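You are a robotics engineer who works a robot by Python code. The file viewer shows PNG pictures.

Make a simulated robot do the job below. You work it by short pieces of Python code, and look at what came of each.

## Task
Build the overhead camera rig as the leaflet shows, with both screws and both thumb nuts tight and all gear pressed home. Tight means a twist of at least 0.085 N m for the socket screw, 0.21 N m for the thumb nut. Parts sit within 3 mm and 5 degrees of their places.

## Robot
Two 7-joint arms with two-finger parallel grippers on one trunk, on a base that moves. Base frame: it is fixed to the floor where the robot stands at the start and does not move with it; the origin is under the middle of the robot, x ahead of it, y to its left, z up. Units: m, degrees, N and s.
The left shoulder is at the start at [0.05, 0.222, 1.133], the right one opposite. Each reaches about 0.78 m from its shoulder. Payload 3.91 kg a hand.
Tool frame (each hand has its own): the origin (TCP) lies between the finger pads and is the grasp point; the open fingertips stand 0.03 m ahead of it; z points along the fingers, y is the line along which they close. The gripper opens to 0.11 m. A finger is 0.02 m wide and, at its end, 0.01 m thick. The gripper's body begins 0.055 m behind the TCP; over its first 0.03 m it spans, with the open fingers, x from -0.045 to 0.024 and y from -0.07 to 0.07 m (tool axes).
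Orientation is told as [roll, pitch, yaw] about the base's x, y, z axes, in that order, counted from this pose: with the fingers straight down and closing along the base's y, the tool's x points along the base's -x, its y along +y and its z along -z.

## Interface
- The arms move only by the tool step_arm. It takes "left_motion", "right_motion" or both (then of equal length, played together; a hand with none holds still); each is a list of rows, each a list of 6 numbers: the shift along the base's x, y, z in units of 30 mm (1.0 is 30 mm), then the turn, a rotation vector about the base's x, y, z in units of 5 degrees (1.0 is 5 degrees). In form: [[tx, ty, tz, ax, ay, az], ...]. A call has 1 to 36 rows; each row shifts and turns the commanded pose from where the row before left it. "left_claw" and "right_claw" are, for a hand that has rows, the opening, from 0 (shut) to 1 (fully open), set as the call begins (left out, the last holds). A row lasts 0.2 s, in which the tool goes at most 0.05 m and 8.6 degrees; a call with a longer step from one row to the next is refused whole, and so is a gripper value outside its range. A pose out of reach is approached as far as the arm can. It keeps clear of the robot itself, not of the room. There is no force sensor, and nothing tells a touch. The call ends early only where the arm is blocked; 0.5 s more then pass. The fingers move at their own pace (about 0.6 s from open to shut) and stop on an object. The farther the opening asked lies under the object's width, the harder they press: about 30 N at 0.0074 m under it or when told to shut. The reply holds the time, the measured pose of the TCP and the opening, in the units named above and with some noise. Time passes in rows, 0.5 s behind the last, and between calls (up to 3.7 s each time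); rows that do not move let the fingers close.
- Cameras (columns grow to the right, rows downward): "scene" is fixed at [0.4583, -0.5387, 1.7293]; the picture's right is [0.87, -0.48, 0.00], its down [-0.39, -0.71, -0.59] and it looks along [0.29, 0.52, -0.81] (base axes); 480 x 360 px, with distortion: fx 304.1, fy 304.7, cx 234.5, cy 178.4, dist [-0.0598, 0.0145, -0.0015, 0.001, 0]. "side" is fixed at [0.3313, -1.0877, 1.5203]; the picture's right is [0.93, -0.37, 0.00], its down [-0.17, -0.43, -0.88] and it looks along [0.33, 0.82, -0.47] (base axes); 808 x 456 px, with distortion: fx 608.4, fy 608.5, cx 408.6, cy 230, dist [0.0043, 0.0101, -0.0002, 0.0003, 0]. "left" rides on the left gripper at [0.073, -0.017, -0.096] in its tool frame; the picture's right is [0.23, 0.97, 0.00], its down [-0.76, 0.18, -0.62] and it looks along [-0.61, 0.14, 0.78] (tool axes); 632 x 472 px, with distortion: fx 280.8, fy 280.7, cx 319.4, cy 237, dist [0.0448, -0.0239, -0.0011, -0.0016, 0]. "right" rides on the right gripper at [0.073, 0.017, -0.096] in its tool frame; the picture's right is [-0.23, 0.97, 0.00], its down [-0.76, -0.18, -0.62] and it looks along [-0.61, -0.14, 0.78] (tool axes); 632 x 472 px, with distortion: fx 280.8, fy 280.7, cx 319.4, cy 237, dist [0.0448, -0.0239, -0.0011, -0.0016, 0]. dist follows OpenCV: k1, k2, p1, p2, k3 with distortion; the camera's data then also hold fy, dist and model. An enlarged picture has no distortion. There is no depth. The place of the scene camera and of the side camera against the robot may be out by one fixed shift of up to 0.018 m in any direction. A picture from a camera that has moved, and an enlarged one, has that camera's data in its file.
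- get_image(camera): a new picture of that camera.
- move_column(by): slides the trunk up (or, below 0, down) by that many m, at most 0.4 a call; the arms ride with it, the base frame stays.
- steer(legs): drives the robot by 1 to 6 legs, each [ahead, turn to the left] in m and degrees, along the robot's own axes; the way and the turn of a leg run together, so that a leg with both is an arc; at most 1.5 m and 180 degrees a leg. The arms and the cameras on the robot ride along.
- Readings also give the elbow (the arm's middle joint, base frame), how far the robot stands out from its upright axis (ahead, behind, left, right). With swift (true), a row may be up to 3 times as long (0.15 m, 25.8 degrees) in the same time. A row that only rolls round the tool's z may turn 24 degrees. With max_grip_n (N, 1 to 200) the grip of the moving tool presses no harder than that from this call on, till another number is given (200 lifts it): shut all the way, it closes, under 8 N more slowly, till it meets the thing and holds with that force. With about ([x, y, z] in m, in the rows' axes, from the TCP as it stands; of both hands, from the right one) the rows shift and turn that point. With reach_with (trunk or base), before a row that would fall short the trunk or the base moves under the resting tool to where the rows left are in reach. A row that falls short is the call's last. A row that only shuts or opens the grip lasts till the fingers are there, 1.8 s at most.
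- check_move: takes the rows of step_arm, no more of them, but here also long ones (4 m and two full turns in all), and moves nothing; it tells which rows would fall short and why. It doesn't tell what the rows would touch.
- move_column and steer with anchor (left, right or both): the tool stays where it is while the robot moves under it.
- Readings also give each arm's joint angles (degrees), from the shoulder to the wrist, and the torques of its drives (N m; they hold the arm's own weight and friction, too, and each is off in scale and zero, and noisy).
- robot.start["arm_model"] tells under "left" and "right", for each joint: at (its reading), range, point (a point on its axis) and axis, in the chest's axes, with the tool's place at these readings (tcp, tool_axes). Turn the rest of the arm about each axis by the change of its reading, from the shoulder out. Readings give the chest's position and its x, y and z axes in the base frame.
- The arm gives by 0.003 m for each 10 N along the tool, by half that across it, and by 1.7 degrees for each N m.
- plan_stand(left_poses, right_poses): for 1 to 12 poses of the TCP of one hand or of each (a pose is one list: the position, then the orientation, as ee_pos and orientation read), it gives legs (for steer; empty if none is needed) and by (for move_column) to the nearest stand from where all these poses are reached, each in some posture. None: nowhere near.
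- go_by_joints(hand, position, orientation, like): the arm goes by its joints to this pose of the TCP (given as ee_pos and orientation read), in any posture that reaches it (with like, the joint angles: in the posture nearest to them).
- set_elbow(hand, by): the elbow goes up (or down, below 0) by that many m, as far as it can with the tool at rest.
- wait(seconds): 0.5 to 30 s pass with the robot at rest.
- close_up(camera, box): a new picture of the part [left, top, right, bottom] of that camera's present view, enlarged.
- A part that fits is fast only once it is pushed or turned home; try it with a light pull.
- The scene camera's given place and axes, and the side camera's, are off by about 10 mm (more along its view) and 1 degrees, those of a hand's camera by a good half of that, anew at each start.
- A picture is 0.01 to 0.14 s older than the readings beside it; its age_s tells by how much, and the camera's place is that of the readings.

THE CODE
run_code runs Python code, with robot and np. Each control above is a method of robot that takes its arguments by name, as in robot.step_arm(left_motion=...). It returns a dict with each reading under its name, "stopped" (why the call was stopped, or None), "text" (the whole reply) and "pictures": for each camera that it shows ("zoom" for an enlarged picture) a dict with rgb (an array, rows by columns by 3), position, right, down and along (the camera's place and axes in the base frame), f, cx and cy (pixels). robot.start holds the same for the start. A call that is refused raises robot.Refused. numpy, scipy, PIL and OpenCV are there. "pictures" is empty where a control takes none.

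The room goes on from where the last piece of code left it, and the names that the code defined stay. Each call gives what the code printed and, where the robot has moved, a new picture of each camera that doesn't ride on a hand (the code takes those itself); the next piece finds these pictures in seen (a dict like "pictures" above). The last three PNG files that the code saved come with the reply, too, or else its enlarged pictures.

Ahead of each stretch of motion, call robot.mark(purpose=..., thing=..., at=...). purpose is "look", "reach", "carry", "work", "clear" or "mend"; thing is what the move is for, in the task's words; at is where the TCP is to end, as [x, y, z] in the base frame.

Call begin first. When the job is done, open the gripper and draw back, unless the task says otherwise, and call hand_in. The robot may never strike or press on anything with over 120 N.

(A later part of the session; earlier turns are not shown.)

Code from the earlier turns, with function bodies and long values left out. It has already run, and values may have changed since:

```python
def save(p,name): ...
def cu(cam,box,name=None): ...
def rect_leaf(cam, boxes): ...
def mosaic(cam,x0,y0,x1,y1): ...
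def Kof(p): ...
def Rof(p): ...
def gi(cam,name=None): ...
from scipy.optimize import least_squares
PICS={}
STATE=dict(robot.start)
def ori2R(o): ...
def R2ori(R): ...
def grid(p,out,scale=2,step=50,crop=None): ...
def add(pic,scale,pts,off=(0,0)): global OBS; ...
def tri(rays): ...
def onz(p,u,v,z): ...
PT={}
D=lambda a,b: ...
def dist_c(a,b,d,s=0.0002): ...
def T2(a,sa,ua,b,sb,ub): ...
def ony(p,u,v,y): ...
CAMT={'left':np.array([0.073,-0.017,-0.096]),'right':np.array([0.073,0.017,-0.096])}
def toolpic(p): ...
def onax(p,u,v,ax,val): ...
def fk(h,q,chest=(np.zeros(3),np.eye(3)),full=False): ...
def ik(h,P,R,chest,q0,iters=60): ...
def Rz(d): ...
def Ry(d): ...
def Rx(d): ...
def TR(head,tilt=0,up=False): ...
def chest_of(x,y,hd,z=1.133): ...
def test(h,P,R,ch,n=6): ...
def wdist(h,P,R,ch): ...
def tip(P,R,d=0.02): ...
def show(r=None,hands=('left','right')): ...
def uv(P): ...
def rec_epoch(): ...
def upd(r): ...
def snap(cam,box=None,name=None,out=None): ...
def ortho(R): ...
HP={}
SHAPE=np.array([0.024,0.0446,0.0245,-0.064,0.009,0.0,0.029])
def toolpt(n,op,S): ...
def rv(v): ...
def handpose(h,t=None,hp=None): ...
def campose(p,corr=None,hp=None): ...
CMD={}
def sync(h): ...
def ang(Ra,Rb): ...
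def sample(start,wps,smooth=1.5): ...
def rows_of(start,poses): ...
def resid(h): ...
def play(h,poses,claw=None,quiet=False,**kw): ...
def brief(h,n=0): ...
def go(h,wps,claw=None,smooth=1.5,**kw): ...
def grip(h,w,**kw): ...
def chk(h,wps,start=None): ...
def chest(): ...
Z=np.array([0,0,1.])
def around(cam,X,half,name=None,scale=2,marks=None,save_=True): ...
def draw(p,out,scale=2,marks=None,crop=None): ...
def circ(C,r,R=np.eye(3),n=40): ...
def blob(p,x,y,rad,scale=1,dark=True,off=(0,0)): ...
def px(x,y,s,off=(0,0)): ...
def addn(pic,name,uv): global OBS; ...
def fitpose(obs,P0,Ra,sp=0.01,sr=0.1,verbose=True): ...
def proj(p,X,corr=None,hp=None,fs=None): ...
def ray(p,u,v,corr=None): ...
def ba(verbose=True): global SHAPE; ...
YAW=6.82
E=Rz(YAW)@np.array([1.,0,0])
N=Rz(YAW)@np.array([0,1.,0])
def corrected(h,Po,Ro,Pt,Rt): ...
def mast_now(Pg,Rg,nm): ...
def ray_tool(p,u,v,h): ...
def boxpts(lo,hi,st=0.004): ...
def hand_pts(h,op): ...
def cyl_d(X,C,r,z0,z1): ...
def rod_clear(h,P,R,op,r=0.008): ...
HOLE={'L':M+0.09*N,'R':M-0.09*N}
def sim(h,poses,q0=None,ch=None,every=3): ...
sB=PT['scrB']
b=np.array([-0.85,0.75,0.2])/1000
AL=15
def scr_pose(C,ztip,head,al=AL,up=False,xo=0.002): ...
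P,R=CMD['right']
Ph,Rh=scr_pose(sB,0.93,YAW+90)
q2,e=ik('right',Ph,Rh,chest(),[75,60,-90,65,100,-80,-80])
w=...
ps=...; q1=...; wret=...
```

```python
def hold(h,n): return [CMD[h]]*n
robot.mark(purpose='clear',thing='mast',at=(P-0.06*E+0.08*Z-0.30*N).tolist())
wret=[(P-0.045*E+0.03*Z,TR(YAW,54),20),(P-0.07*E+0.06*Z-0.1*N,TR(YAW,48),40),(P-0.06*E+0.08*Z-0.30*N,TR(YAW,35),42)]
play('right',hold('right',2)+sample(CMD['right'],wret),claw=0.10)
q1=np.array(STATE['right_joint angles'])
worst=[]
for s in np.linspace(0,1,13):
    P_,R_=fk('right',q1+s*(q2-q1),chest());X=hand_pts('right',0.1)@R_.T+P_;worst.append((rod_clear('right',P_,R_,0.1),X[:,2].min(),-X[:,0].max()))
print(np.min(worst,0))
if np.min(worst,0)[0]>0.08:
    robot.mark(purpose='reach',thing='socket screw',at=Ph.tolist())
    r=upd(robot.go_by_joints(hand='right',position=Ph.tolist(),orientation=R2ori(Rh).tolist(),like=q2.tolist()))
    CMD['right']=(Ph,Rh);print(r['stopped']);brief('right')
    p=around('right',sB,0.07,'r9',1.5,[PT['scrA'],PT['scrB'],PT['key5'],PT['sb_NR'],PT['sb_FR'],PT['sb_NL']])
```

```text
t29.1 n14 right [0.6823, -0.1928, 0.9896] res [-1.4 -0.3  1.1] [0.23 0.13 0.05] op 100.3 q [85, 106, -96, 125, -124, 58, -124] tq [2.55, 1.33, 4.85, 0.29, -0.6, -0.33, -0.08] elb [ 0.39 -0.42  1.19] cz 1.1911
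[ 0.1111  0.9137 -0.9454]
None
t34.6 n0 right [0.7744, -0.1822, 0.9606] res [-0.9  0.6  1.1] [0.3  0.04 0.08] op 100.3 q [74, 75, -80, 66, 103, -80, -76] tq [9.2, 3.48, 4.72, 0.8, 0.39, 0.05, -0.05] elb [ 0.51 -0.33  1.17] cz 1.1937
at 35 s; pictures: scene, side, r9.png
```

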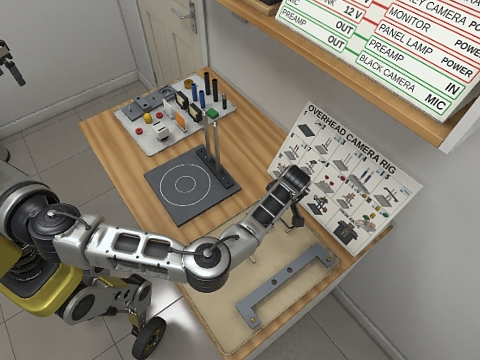

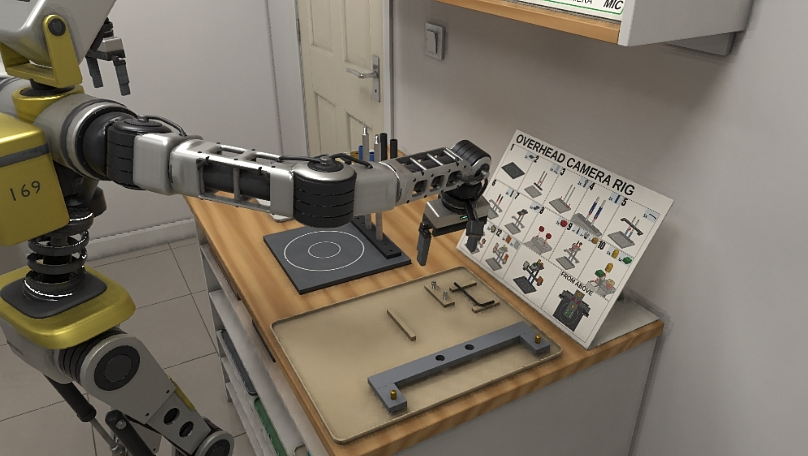

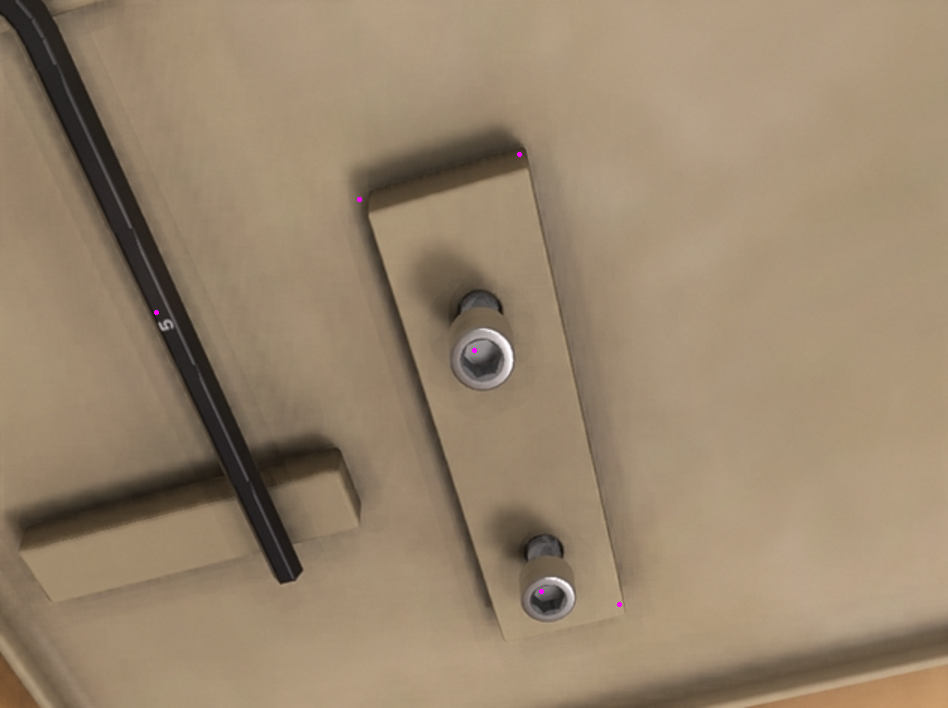

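```python
add('r9',1.5,dict(scrB=(483,359),scrA=(549,599),key5=(166,326),sb_NR=(528,168),sb_FR=(369,215),sb_NL=(625,613)))
P_,R_=handpose('right')
TP=lambda h:[handpose(h)[0]+handpose(h)[1]@toolpt(n,STATE[h+'_opening'],SHAPE) for n in('s1','s2','s3','s4','A+','A-','B+','B-')]
around('side',P_+R_@np.array([0.0,0,-0.02]),0.11,'si9',2,TP('right'))
p=snap('right',[0,0,632,472],'r9b');draw(p,'r9b.png',2.2,[PT[k] for k in('pFR','pNR','pFL','bar_FL' if 'bar_FL' in PT else 'pFR','kb_NR','kb_FR','bat_FR','bat_NR')],crop=(0,0,632,320))
```

```text
at 35 s; pictures: si9.png, r9b.png
```

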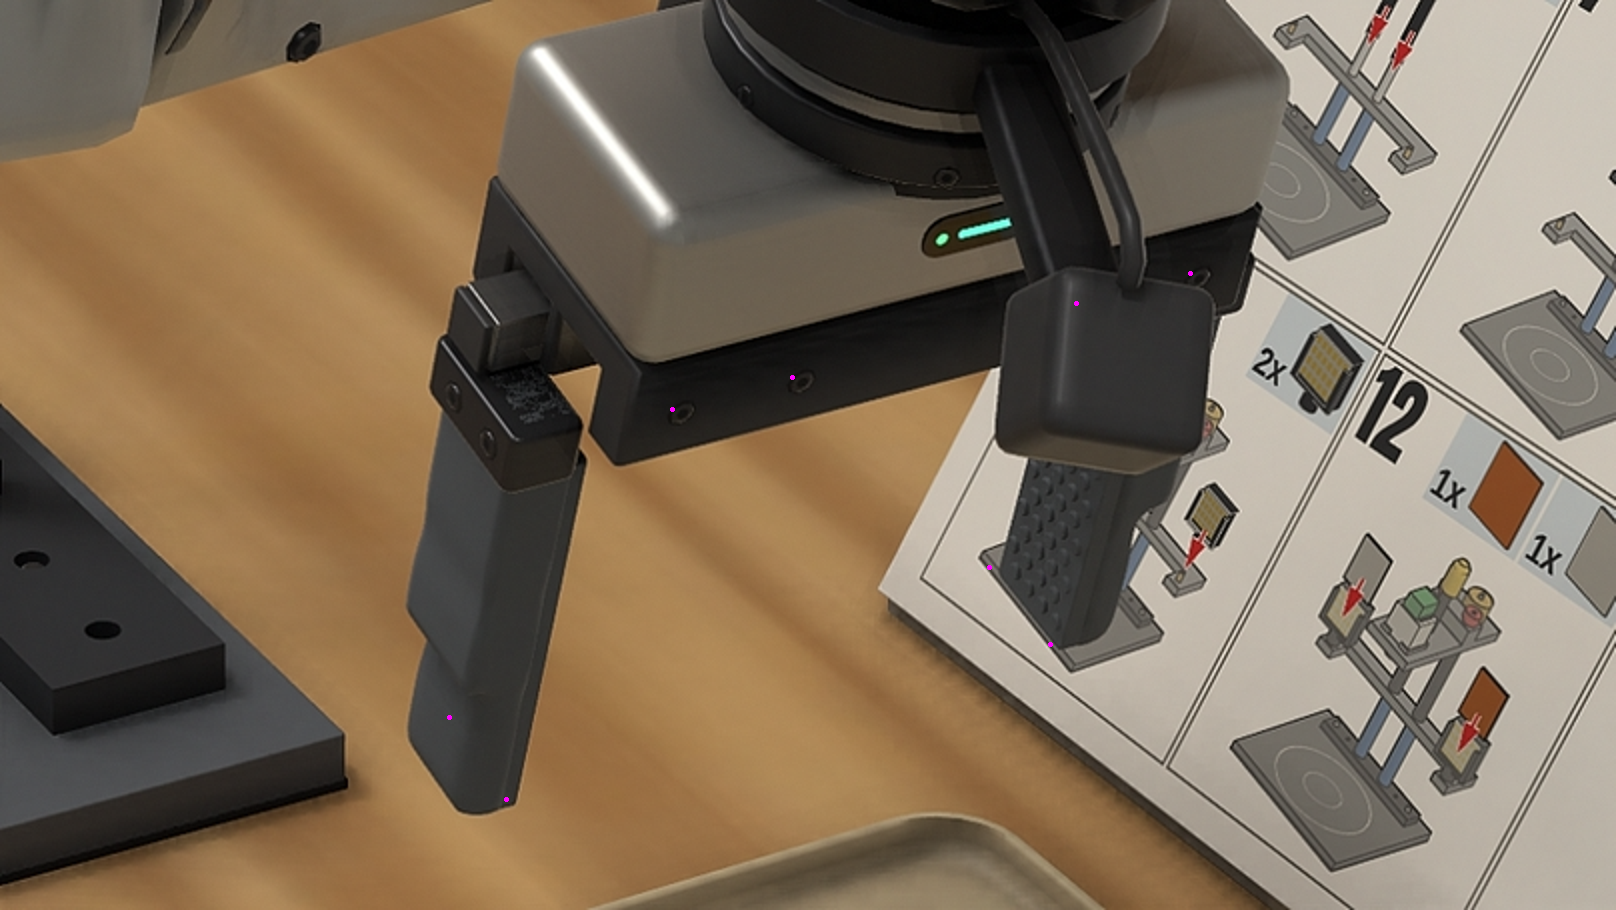

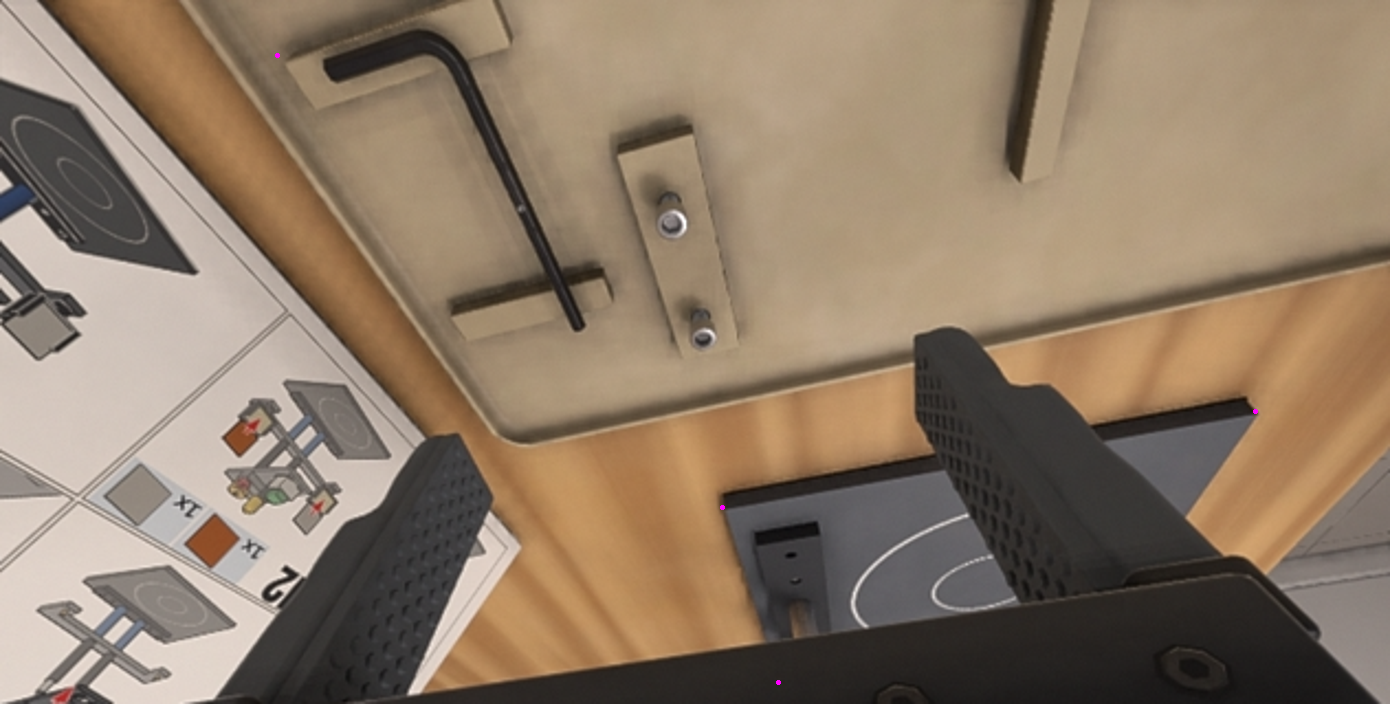

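```python
add('si9',2,{'right:s4':(682,413),'right:s3':(802,381),'right:s1':(1200,277),'right:A-':(1001,569),'right:A+':(1061,647),'right:B+':(514,804)})
add('si9',2,dict(pFR=(344,735)));addn('si9','seat4',blob(PICS['si9'],103,630,28,2))
add('r9b',2.2,dict(pFR=(724,508),pNR=(1257,412),kb_FR=(287,66),seat4=(791,555),keyL=(578,326),keyS=(327,70)))
u=proj(PICS['si8c'],HOLE['R']+0.01*Z)+.5;addn('si8c','seat4',blob(PICS['si8c'],u[0],u[1],9))
ba()
M=(PT['hL']+PT['hR'])/2;print(M,PT['scrB'],PT['scrA'],PT['seat4'],PT['hR'])
print('refined hand - cmd',(handpose('right')[0]-CMD['right'][0])*1000)
```

```text
scene [ -0.9 -10.5   0.1] [-0.66 -0.45 -0.19] f% [ 0.39 -0.07] sd [1.4 1.6 2.9] [0.29 0.36]
side [ 4.3 -9.8  1.6] [-0.46 -0.31 -0.34] f% [-0.16  0.23] sd [1.  1.  2.7] [0.22 0.36]
left [ 7.1  0.4 -2.9] [ 0.01  0.41 -0.11] f% [-0.08 -0.26] sd [0.2 0.4 0.5] [0.22 0.34]
right [3.6 1.7 6.4] [ 0.05 -0.26 -0.17] f% [-0.39  0.02] sd [0.1 0.3 0.4] [0.13 0.13]
shape [ 23.6  46.1  25.3 -64.    9.7   1.   29.8] hL [0.712  0.2038 0.8316] sd [0.39 0.37 0.53] cost 247
l1 1.24 (left:A- 3.4); r3 0.80 (right:B- 1.9); r9b 0.97 (keyL 1.8); si_h2 1.38 (left:B+ 2.8); si_hands 1.53 (left:B+ 4.2)
hp {('right', 23.0): [0.6, 0.05, -0.17, -0.02, -0.01, 0.02], ('right', 34.6): [0.58, -0.89, -0.12, -0.02, -0.01, -0.04]}
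[0.7227 0.1144 0.8316] [ 0.7741 -0.1769  0.8459] [ 0.7685 -0.1332  0.8458] [0.7332 0.025  0.8414] [0.7334 0.0251 0.8316]
refined hand - cmd [-0.3162 -0.3033  0.989 ]
at 35 s; pictures: none, as the robot has not moved
```

```python
HOLE={'L':M+0.09*N,'R':M-0.09*N};RODS={'L':M+0.03*N,'R':M-0.03*N}
CMD['right']=(CMD['right'][0]+np.array([-0.3,-0.2,0.8])/1000,CMD['right'][1])
sB=PT['scrB'].copy();Ps,Rs=scr_pose(sB,sB[2]-0.0062,YAW+90)
robot.mark(purpose='reach',thing='socket screw',at=Ps.tolist())
go('right',[(Ps+0.02*Z,Rs,30),(Ps,Rs,9)],claw=0.022)
p=around('right',sB,0.035,'r10',1.2,[circ(sB,0.005)])
around('side',sB,0.05,'si10',1.2,TP('right')[4:])
```

```text
t36.3 n7 right [0.7753, -0.1831, 0.8678] res [ 0.5 -0.5 -1.4] [0.29 0.13 0.11] op 22.3 q [63, 70, -80, 59, 106, -69, -82] tq [9.57, 7.1, 4.48, -0.3, 0.32, -0.02, -0.08] elb [ 0.52 -0.31  1.14] cz 1.1937
at 36 s; pictures: scene, side, r10.png, si10.png
```

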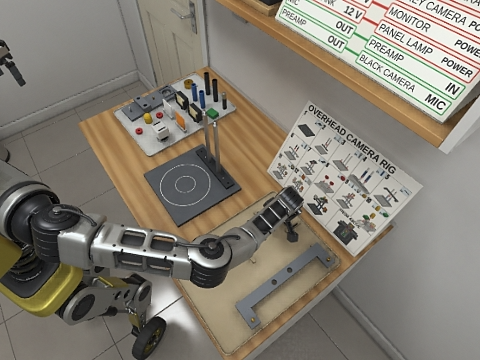

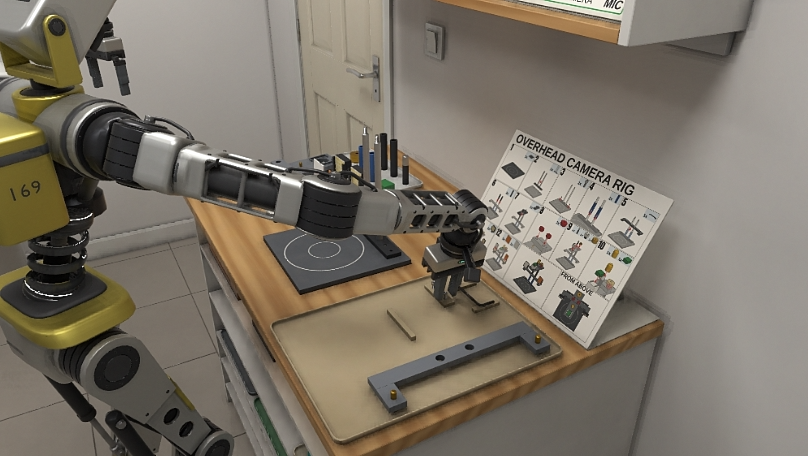

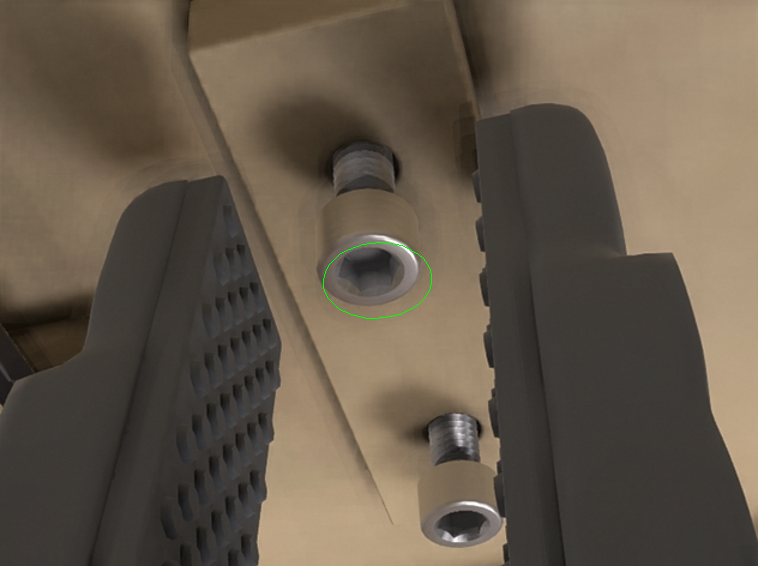

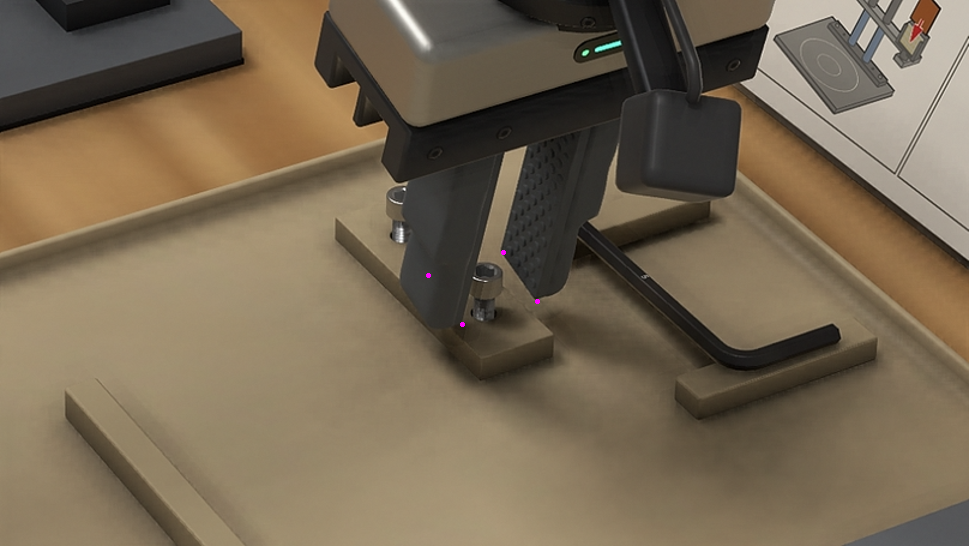

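```python
grip('right',0.0)
H0=YAW+163
zf=M[2]+0.010
Pa,Ra=scr_pose(HOLE['R'],zf+0.004+0.022-0.0062,H0)
robot.mark(purpose='carry',thing='socket screw',at=(Pa-0.014*Z).tolist())
w=[(Ps+0.016*Z,Rs,8),(Ps+0.04*Z+0.02*N,Rs,25),(Pa+0.015*Z-0.015*N,Ra,35,8),(Pa,Ra,9)]
ps=sample(CMD['right'],w);print(min(rod_clear('right',*p,0.01) for p in ps))
play('right',ps)
p=around('right',HOLE['R']+0.018*Z,0.04,'r11',1.5,[circ(HOLE['R']+0.01*Z,0.0033),circ(HOLE['R']+0.036*Z,0.005),circ(HOLE['R']+0.014*Z,0.003)])
around('side',HOLE['R']+0.018*Z,0.05,'si11',1.5,[HOLE['R']+0.01*Z,HOLE['R']+0.014*Z])
```

```text
t36.9 n1 right [0.7753, -0.1831, 0.8678] res [ 0.5 -0.5 -1.4] [0.29 0.13 0.11] op 8.9 q [63, 70, -80, 59, 106, -69, -82] tq [9.8, 7.51, 4.34, -0.25, 0.33, -0.01, -0.06] elb [ 0.52 -0.31  1.14] cz 1.1937
0.00681808547037371
t40.8 n17 right [0.7404, 0.0235, 0.8904] res [ 1.2 -0.5 -0.5] [ 0.    0.   -0.22] op 8.9 q [74, 40, -84, 50, 96, -88, -128] tq [14.95, 3.21, 4.11, 0.24, 0.31, -0.08, 0.01] elb [ 0.57 -0.16  1.13] cz 1.1945
at 41 s; pictures: scene, side, r11.png, si11.png
```

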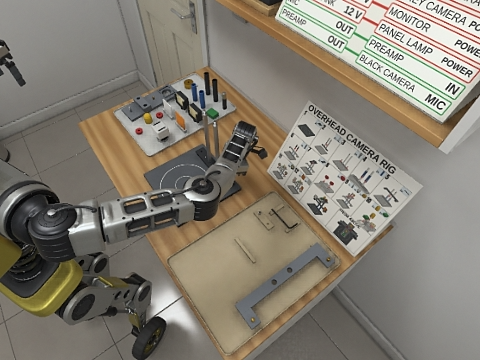

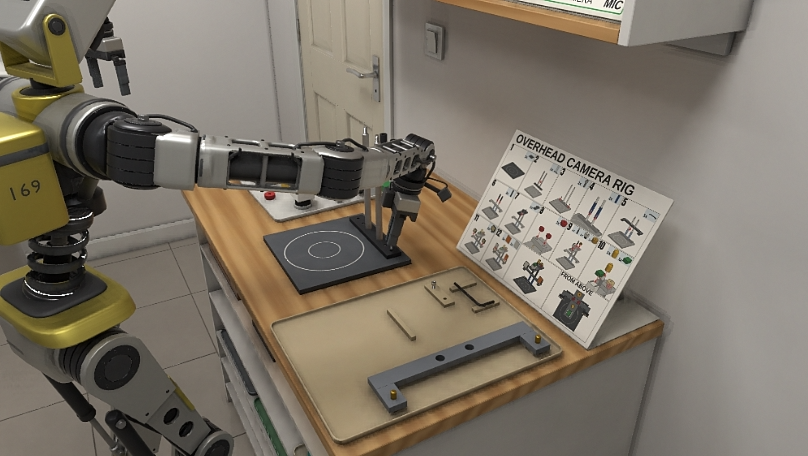

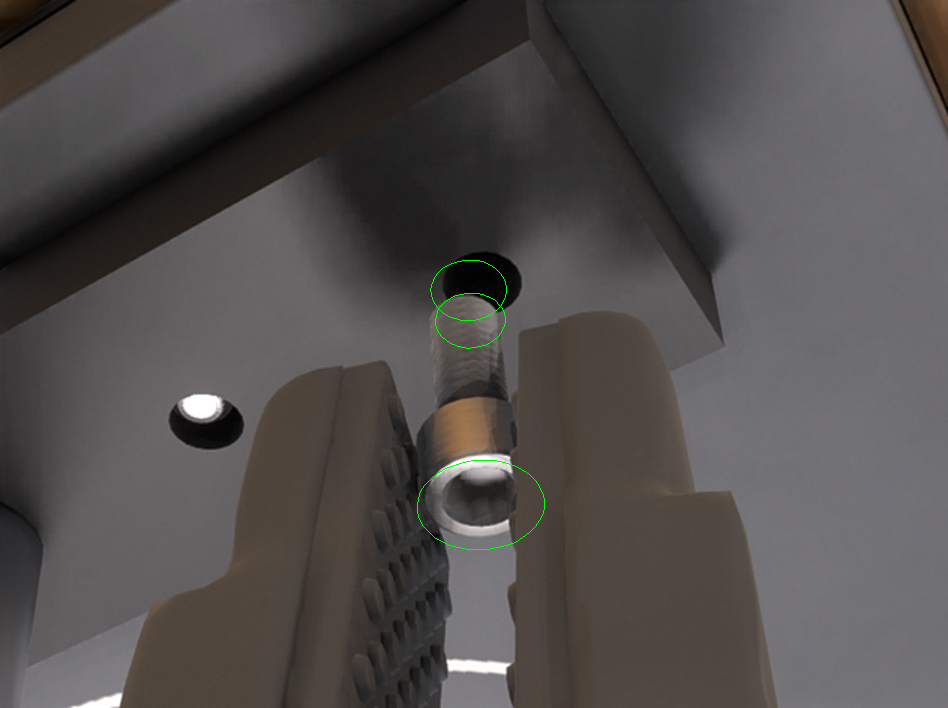

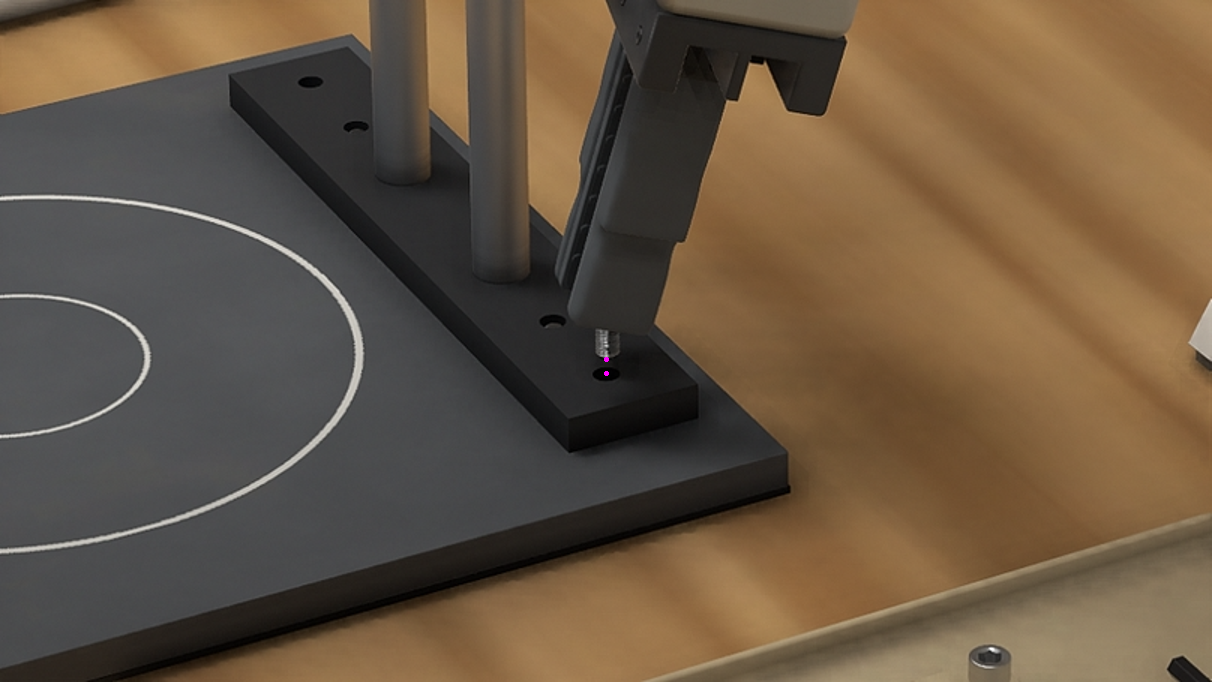

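```python
def line_res(p,A,B,uv,hp=None):
    a=proj(p,A,hp=hp);b=proj(p,B,hp=hp);d=(b-a)/np.linalg.norm(b-a);w=np.array(uv)-a;return d[0]*w[1]-d[1]*w[0]
def fit_axis(h,C0,fixed,pts,lines,st=0.03,sz=0.003,verbose=True):
    "a held round part: origin near C0, axis near +z. fixed: (pic,X,uv); pts: (pic,height,uv); lines: (pic,uv) on its axis"
    t=STATE['t']
    def res(x):
        hp=dict(HP);hp[(h,t)]=x[:6];C=C0+x[6:9];a=np.array([x[9],x[10],1.]);r=[]
        sg=lambda k:0.5*max(1,PICS[k]['f']/1000) if PICS[k]['cam'] in CAMT else 0.5
        for k,X,uv in fixed: r+=list((proj(PICS[k],X,hp=hp)-uv)/sg(k))
        for k,z,uv in pts: r+=list((proj(PICS[k],C+z*a,hp=hp)-uv)/(1.6*sg(k)))
        for k,uv in lines: r.append(line_res(PICS[k],C,C+0.02*a,uv,hp)/sg(k))
        return np.r_[r,x[:3]/0.0008,x[3:6]/0.0012,x[6:8]/0.005,x[8]/sz,x[9:]/st]
    s=least_squares(res,np.zeros(11),x_scale=1e-3);x=s.x;sd=np.sqrt(np.diag(np.linalg.inv(s.jac.T@s.jac)))
    HP[(h,t)]=x[:6].copy()
    if verbose: print('part d(E,N,Z) mm',np.round(Rz(-YAW)@x[6:9]*1000,2),'sd',np.round(sd[6:9]*1000,2),'lean deg',np.round(np.degrees(Rz(-YAW)@np.r_[x[9:],0])[:2],2),'sd',np.round(np.degrees(sd[9:]),2),'hand-cmd',np.round((handpose(h)[0]-CMD[h][0])*1000,2),'res',np.round(s.fun[:-11],1))
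    a=np.array([x[9],x[10],1.]);return C0+x[6:9],a/np.linalg.norm(a)
def align(a):
    v=np.cross(Z,a);return rv(v)
u=blob(PICS['si11'],606,374,22,1.5);print(u,proj(PICS['si11'],HOLE['R']+0.01*Z))
HR=onz(PICS['si11'],*u,zf);print((HR-HOLE['R'])*1000)
C,a=fit_axis('right',HOLE['R']+0.014*Z,[('r11',HOLE['R']+0.01*Z,px(482.5,282,1.5)),('r11',M-0.06*N+0.01*Z,px(206,421,1.5))],
  [('r11',0.022,px(481,496.5,1.5)),('si11',0.0,px(607.5,351.5,1.5))],[('r11',px(466.5,325,1.5)),('r11',px(471,390,1.5)),('si11',px(607.7,335,1.5))])
draw(PICS['r11'],'a.png',1.5,[circ(HOLE['R']+0.01*Z,0.0033),circ(C+0.022*a,0.005),circ(C+0.016*a,0.005),circ(C+0.0006*a,0.003)])
```

```text
(np.float64(410.68681992745894), np.float64(245.3409163644122)) [404.1399 248.3391]
[ 3.0488  1.2066 10.    ]
part d(E,N,Z) mm [0.87 1.33 0.97] sd [0.17 0.11 0.3 ] lean deg [ 1.82 -2.18] sd [0.96 0.48] hand-cmd [ 0.84  0.91 -0.52] res [-0.7 -0.2  0.7 -0.1 -0.4  0.5 -0.1  1.1 -0.4  0.6 -0.6]
at 41 s; pictures: a.png
```

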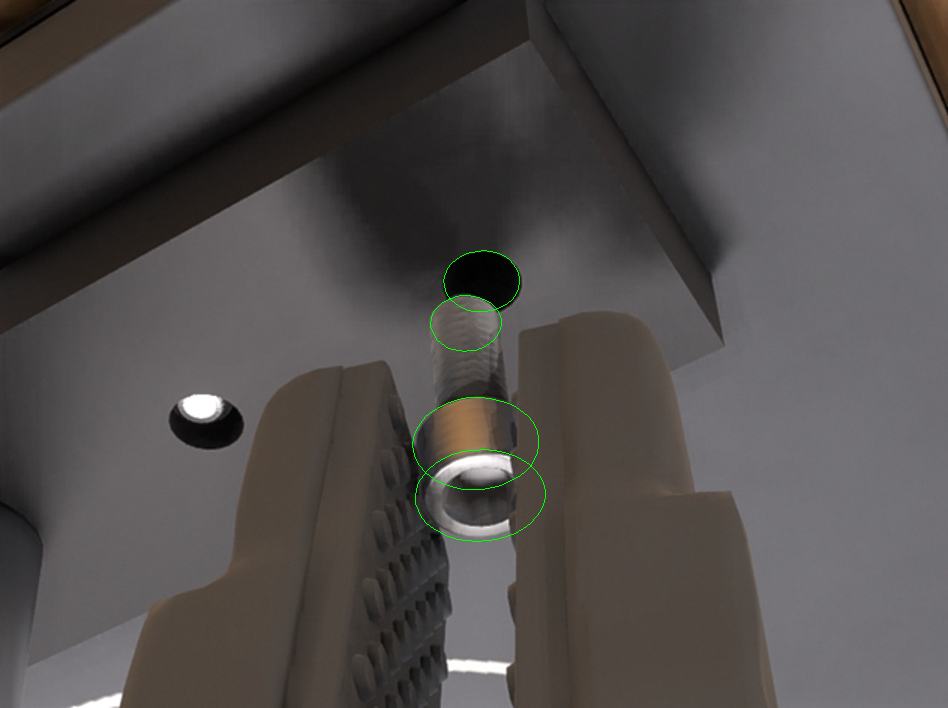

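```python
Pa2=Pa-0.0009*E-0.00125*N
go('right',[(Pa2-0.002*Z,Ra,3),(Pa2-0.0145*Z-0.0002*E+0.0003*N,Ra,3.5)],smooth=1)
p=around('right',HOLE['R']+0.012*Z,0.04,'r12',1.5,[circ(HOLE['R']+0.01*Z,0.0033),circ(HOLE['R']+0.022*Z,0.005)])
around('side',HOLE['R']+0.018*Z,0.05,'si12',1.2,[HOLE['R']+0.01*Z])
```

```text
t42.3 n6 right [0.7376, 0.0235, 0.8761] res [-0.6  0.5 -0.3] [ 0.    0.   -0.12] op 8.6 q [73, 40, -84, 50, 95, -87, -128] tq [14.47, 3.59, 3.87, 0.43, 0.25, -0.2, -0.04] elb [ 0.57 -0.16  1.13] cz 1.1945
at 42 s; pictures: scene, side, r12.png, si12.png
```

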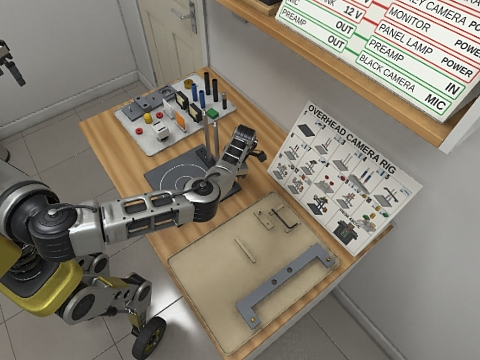

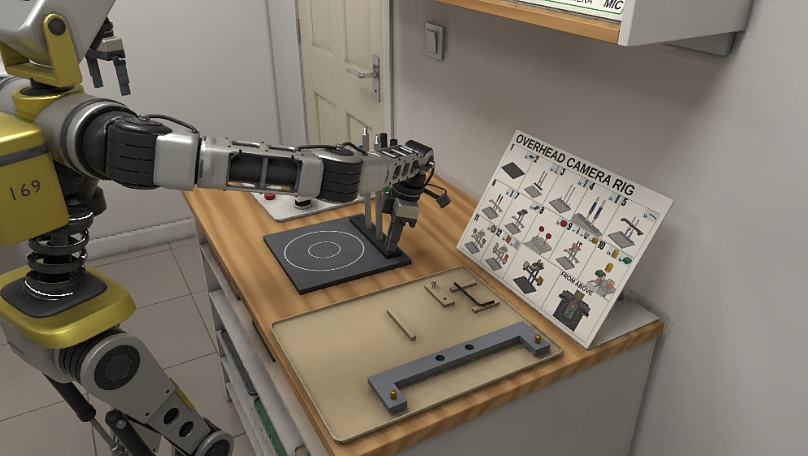

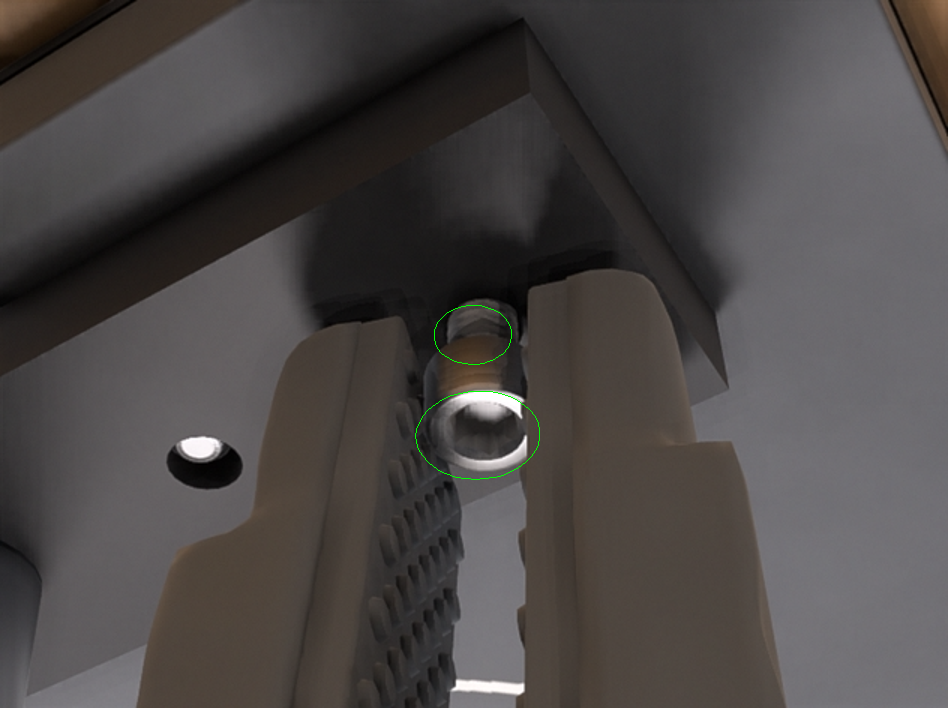

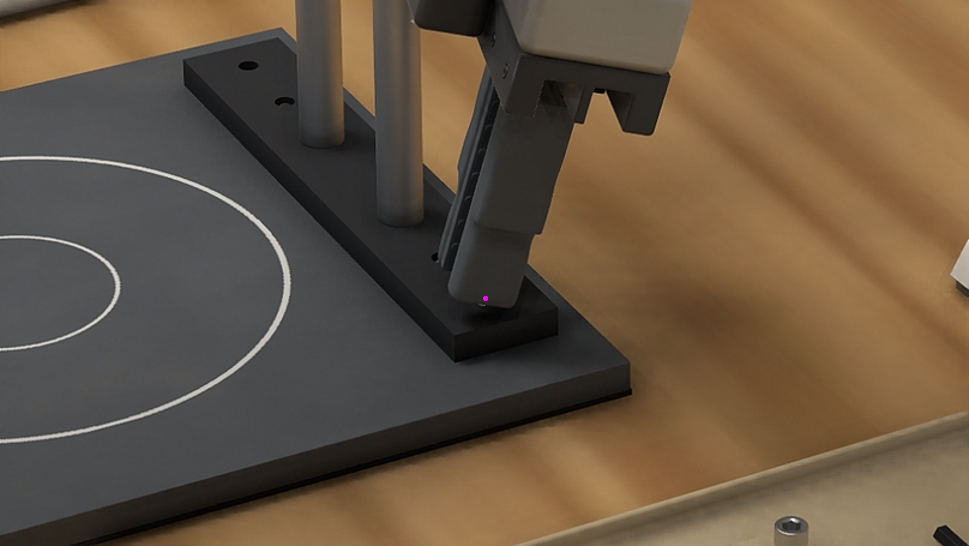

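```python
def fit_hand(h,fixed,verbose=True):
    t=STATE['t']
    def res(x):
        hp=dict(HP);hp[(h,t)]=x;r=[]
        for k,X,uv in fixed: r+=list((proj(PICS[k],X,hp=hp)-uv)/(0.5*max(1,PICS[k]['f']/1000)))
        return np.r_[r,x[:3]/0.0008,x[3:6]/0.0012]
    s=least_squares(res,np.zeros(6),x_scale=1e-3);HP[(h,t)]=s.x.copy();d=handpose(h)[0]-CMD[h][0]
    if verbose: print('hand-cmd',np.round(d*1000,2),'res',np.round(s.fun[:-6],1))
    return d
FW=lambda x,y,z: M+x*E+y*N+z*Z
d=fit_hand('right',[('r12',FW(0,-.06,.01),px(204.5,461.5,1.5)),('r12',FW(.018,-.105,.01),px(531,92,1.5)),('r12',FW(-.018,-.105,.01),px(728,387,1.5))])
def turn(start,C,deg,dz=0,w=8.3,smooth=1.5):
    P,R=start;n=max(1,int(np.ceil(abs(deg)/w+smooth)));T=n-smooth;out=[];C=np.array(C)
    for i in range(1,n+1):
        s=np.clip((i-np.linspace(0,smooth,9))/T,0,1).mean();Q=Rz(deg*s);out.append((C+Q@(P-C)+dz*s*Z,Q@R))
    return out
P,R=CMD['right'];print('axis in cmd frame',(P+R@np.array([0.002,0,0.03])-HOLE['R'])*1000)
AXR=HOLE['R']-0.0007*E-0.0008*N
robot.mark(purpose='work',thing='socket screw',at=P.tolist())
st=(P-0.002*Z,R)
play('right',[(P-0.001*Z,R),st]+turn(st,AXR,-146,-0.0006))
p=around('right',HOLE['R']+0.012*Z,0.04,'r13',1.2,[circ(HOLE['R']+0.01*Z,0.0033),circ(HOLE['R']+0.022*Z,0.005)])
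```

```text
hand-cmd [0.22 1.16 1.06] res [ 1.   0.3 -1.2 -1.4  0.3  1.4]
axis in cmd frame [-0.9794 -1.0739 15.3   ]
t47.0 n22 right [0.7297, 0.0225, 0.8745] res [2.  0.3 0.7] [ 0.25 -0.33  0.01] op 8.5 q [70, 56, -87, 88, 68, -65, 46] tq [10.53, 2.64, 4.09, 0.94, 0.67, -0.43, -0.02] elb [ 0.55 -0.25  1.13] cz 1.1924
at 47 s; pictures: scene, side, r13.png
```

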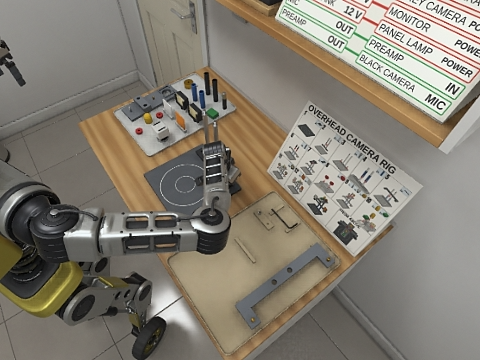

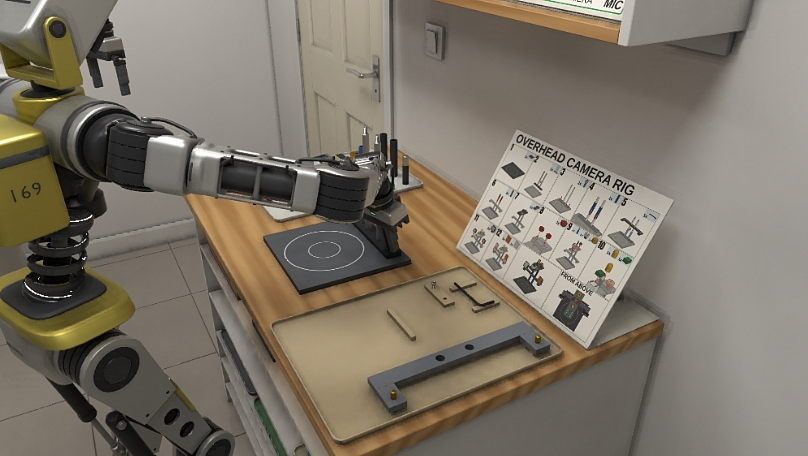

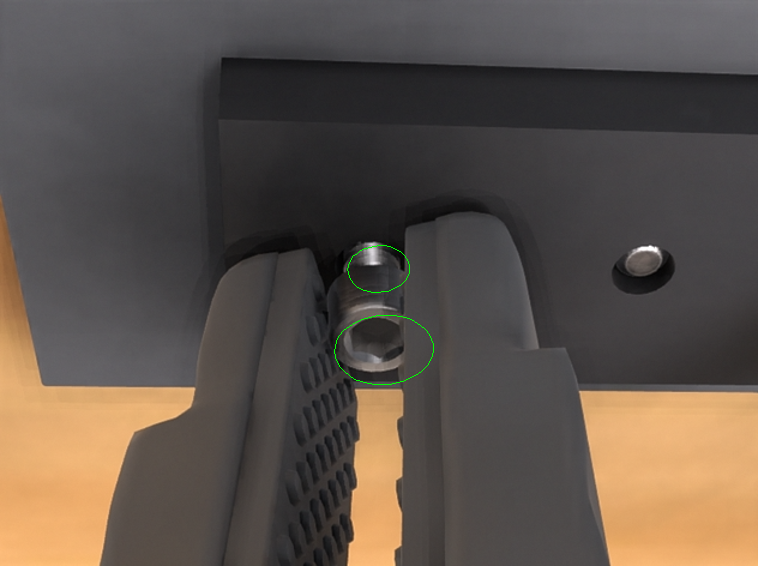

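```python
st=CMD['right']
play('right',hold('right',1)+turn(st,AXR,146,0.0),claw=0.019)
p=around('right',HOLE['R']+0.012*Z,0.035,'r14',1.5,[circ(HOLE['R']+0.01*Z,0.0033),circ(HOLE['R']+0.022*Z,0.005)])
```

```text
t51.9 n21 right [0.7381, 0.0233, 0.8742] res [-0.1  0.3  0.4] [ 0.06 -0.21  0.15] op 19.5 q [73, 40, -85, 50, 96, -86, -129] tq [15.21, 2.02, 4.27, 0.42, 0.46, -0.27, -0.04] elb [ 0.57 -0.16  1.13] cz 1.1935
at 52 s; pictures: scene, side, r14.png
```

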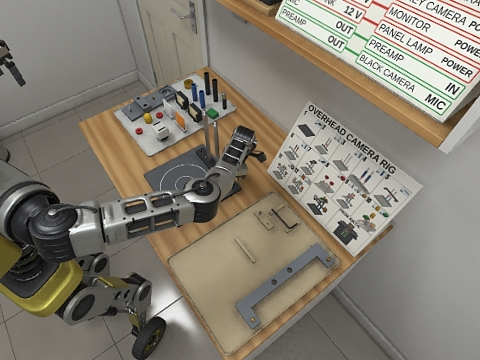

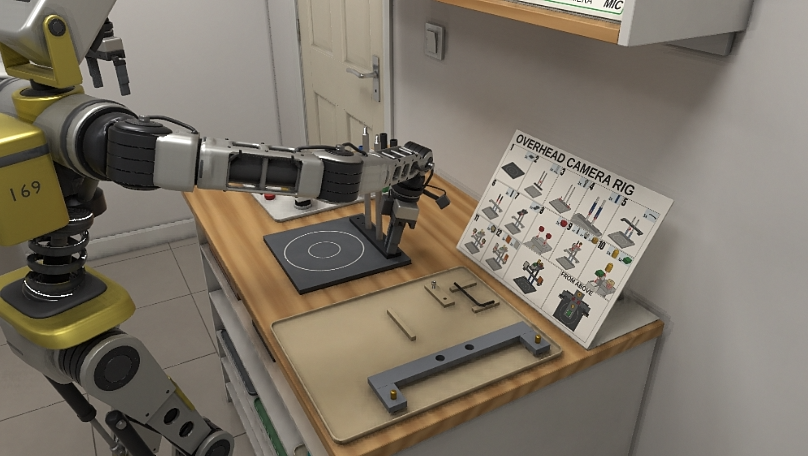

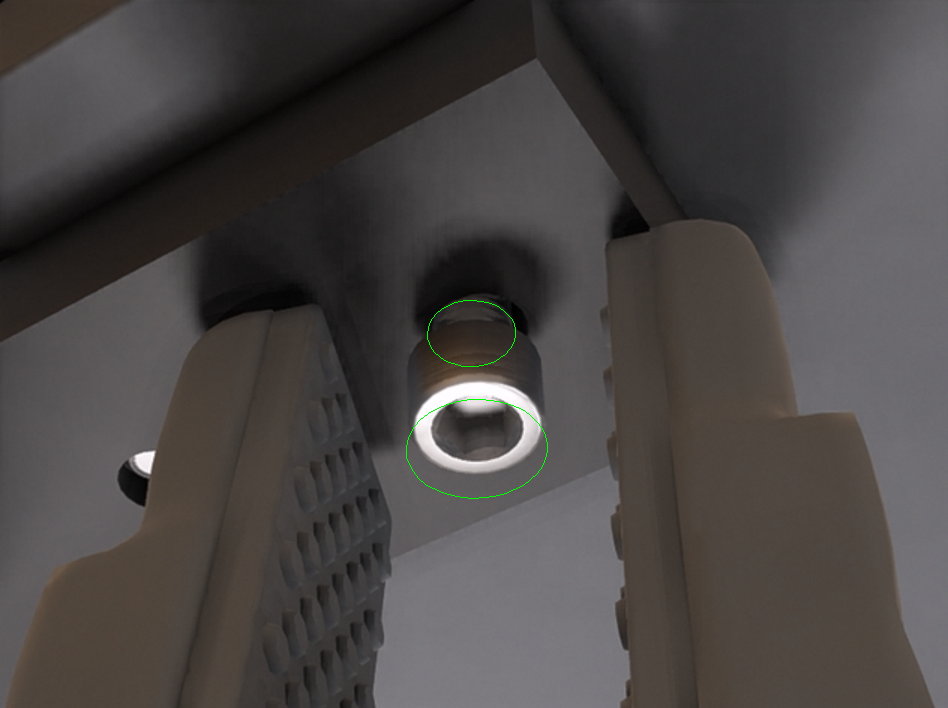

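```python
def head_h(name,corner,hole,head,side='R',h='right',s=1.5):
    sg=-1 if side=='R' else 1
    fx=[(name,HOLE[side]+0.01*Z,px(*hole,s))] if hole else []
    fx+=[(name,X,px(*c,s)) for X,c in corner]
    fit_hand(h,fx,False)
    o,d=ray(PICS[name],*px(*head,s));X=tri([(o,d),(HOLE[side],Z)]);lat=np.cross(d,Z);lat/=np.linalg.norm(lat)
    print('head top above foot %.2f mm, lateral %.2f'%((X[2]-zf)*1000,(o-HOLE[side])@lat*1000),'hand-cmd',np.round((handpose(h)[0]-CMD[h][0])*1000,2))
head_h('r14',[(FW(.018,-.105,.01),(538,57))],(486,326),(478,427))
def stroke(h,AX,deg=146,press=0.0012,op=0.019,back=True,up=None):
    st=CMD[h];st2=(st[0]-0.6*press*Z,st[1])
    play(h,[st,st]+[st2]+turn(st2,AX,-deg,-0.4*press),claw=0.0)
    if back: play(h,hold(h,1)+turn(CMD[h],AX,deg,press if up is None else up),claw=op,quiet=True)
stroke('right',AXR,press=0.0006,up=0.0014)
stroke('right',AXR)
p=around('right',HOLE['R']+0.012*Z,0.035,'r15',1.5,[circ(HOLE['R']+0.01*Z,0.0033)])
```

```text
head top above foot 10.53 mm, lateral 0.81 hand-cmd [0.26 1.24 1.2 ]
t57.1 n23 right [0.7289, 0.0235, 0.8744] res [1.2 1.3 1.2] [-0.23 -0.43  0.08] op 8.9 q [70, 55, -87, 88, 68, -65, 46] tq [11.64, 3.28, 4.3, 1.47, 0.52, -0.41, -0.03] elb [ 0.55 -0.24  1.13] cz 1.1952
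t67.1 n23 right [0.7291, 0.0229, 0.8749] res [1.4 0.7 1.5] [ 0.2  -0.46  0.08] op 8.4 q [71, 56, -89, 88, 68, -64, 46] tq [9.59, 2.29, 3.7, 0.71, 0.72, -0.37, 0.01] elb [ 0.55 -0.24  1.14] cz 1.1958
at 72 s; pictures: scene, side, r15.png
```

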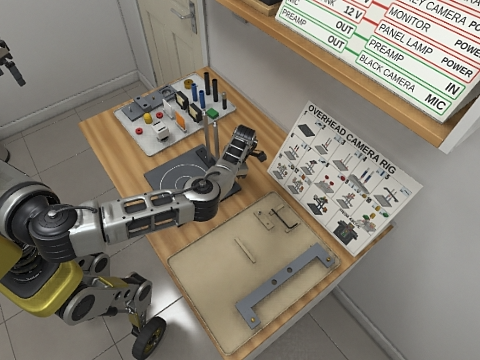

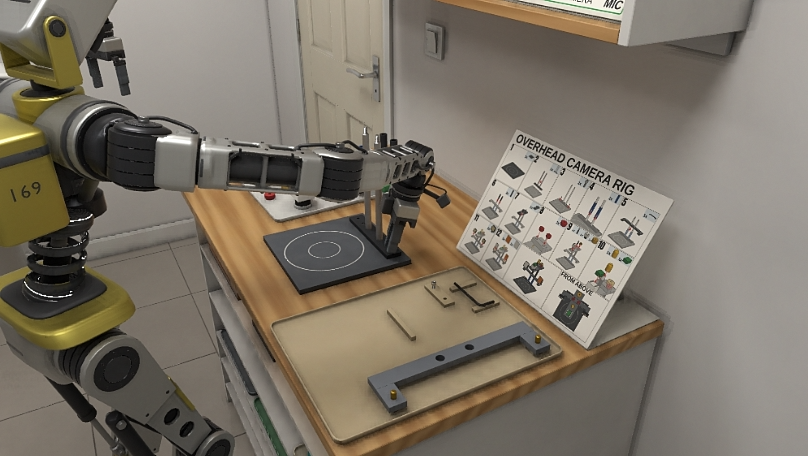

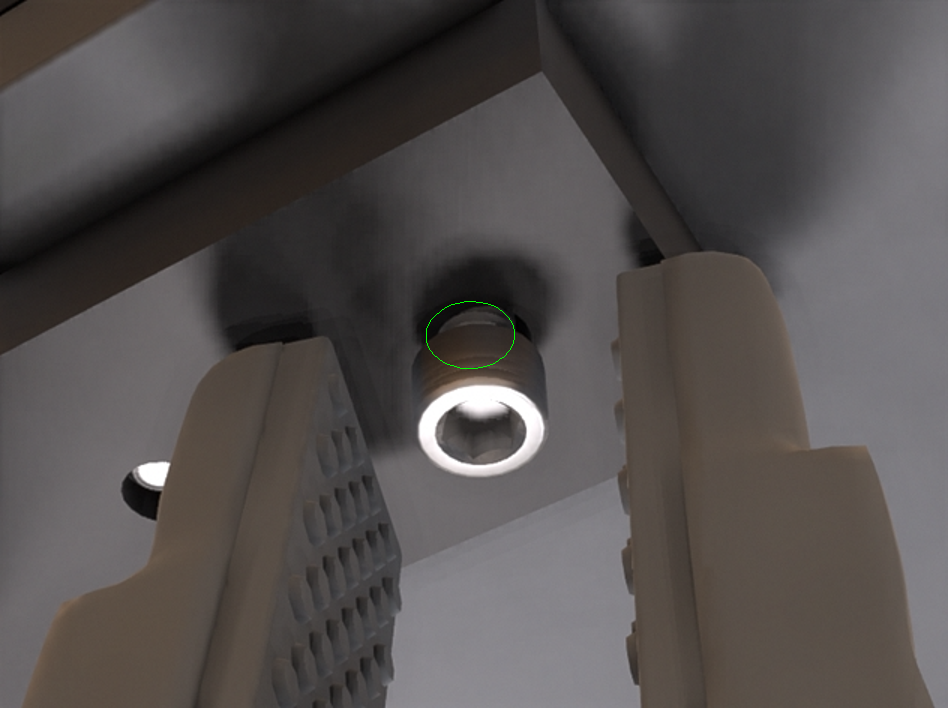

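```python
head_h('r15',[(FW(.018,-.105,.01),(542,71))],(490,340),(482,431))
for i in range(7):
    stroke('right',AXR,press=0.0005,up=0.0003)
p=around('right',HOLE['R']+0.012*Z,0.035,'r16',1.5,[circ(HOLE['R']+0.01*Z,0.0033)])
```

```text
head top above foot 9.54 mm, lateral 0.76 hand-cmd [0.38 0.88 2.41]
t77.2 n23 right [0.7295, 0.0231, 0.8763] res [1.8 0.9 2.2] [ 0.25 -0.33 -0.29] op 8.7 q [72, 56, -90, 88, 69, -64, 47] tq [11.91, 3.97, 5.32, 0.55, -0.24, -0.39, -0.01] elb [ 0.55 -0.24  1.14] cz 1.193
t87.1 n23 right [0.7305, 0.023, 0.8763] res [2.8 0.8 2.4] [ 0.38 -0.38 -0.07] op 8.7 q [72, 56, -90, 88, 69, -64, 47] tq [10.84, 2.6, 4.88, 1.26, 0.32, -0.27, -0.01] elb [ 0.56 -0.24  1.14] cz 1.1946
t97.1 n23 right [0.7301, 0.023, 0.8755] res [2.4 0.8 1.8] [ 0.12 -0.27  0.08] op 8.7 q [72, 56, -91, 88, 69, -63, 46] tq [11.63, 3.04, 4.39, 1.14, 0.51, -0.47, -0.04] elb [ 0.55 -0.24  1.14] cz 1.1954
t107.1 n23 right [0.7289, 0.0227, 0.8758] res [1.2 0.5 2.3] [ 0.25 -0.33  0.21] op 8.9 q [72, 56, -90, 88, 68, -64, 46] tq [11.53, 4.31, 4.96, 1.23, 0.16, -0.33, -0.01] elb [ 0.55 -0.24  1.14] cz 1.1957
t117.1 n23 right [0.7292, 0.0241, 0.8765] res [1.5 1.9 3.2] [ 0.12 -0.27 -0.22] op 8.3 q [73, 56, -91, 88, 69, -63, 47] tq [10.98, 2.84, 3.62, 1.17, 0.09, -0.42, -0.03] elb [ 0.55 -0.24  1.14] cz 1.1947
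t127.0 n23 right [0.7294, 0.0217, 0.8747] res [ 1.7 -0.5  1.6] [ 0.21 -0.24 -0.19] op 8.7 q [72, 56, -90, 88, 69, -63, 46] tq [10.89, 2.67, 4.52, 0.67, 0.5, -0.36, -0.03] elb [ 0.55 -0.24  1.14] cz 1.1984
t137.1 n23 right [0.7294, 0.0231, 0.8739] res [1.7 0.9 1. ] [ 0.6  -0.17  0.11] op 8.9 q [73, 56, -92, 88, 70, -63, 47] tq [10.32, 3.32, 4.05, 1.19, 0.64, -0.63, -0.05] elb [ 0.55 -0.24  1.14] cz 1.1944
at 142 s; pictures: scene, side, r16.png
```

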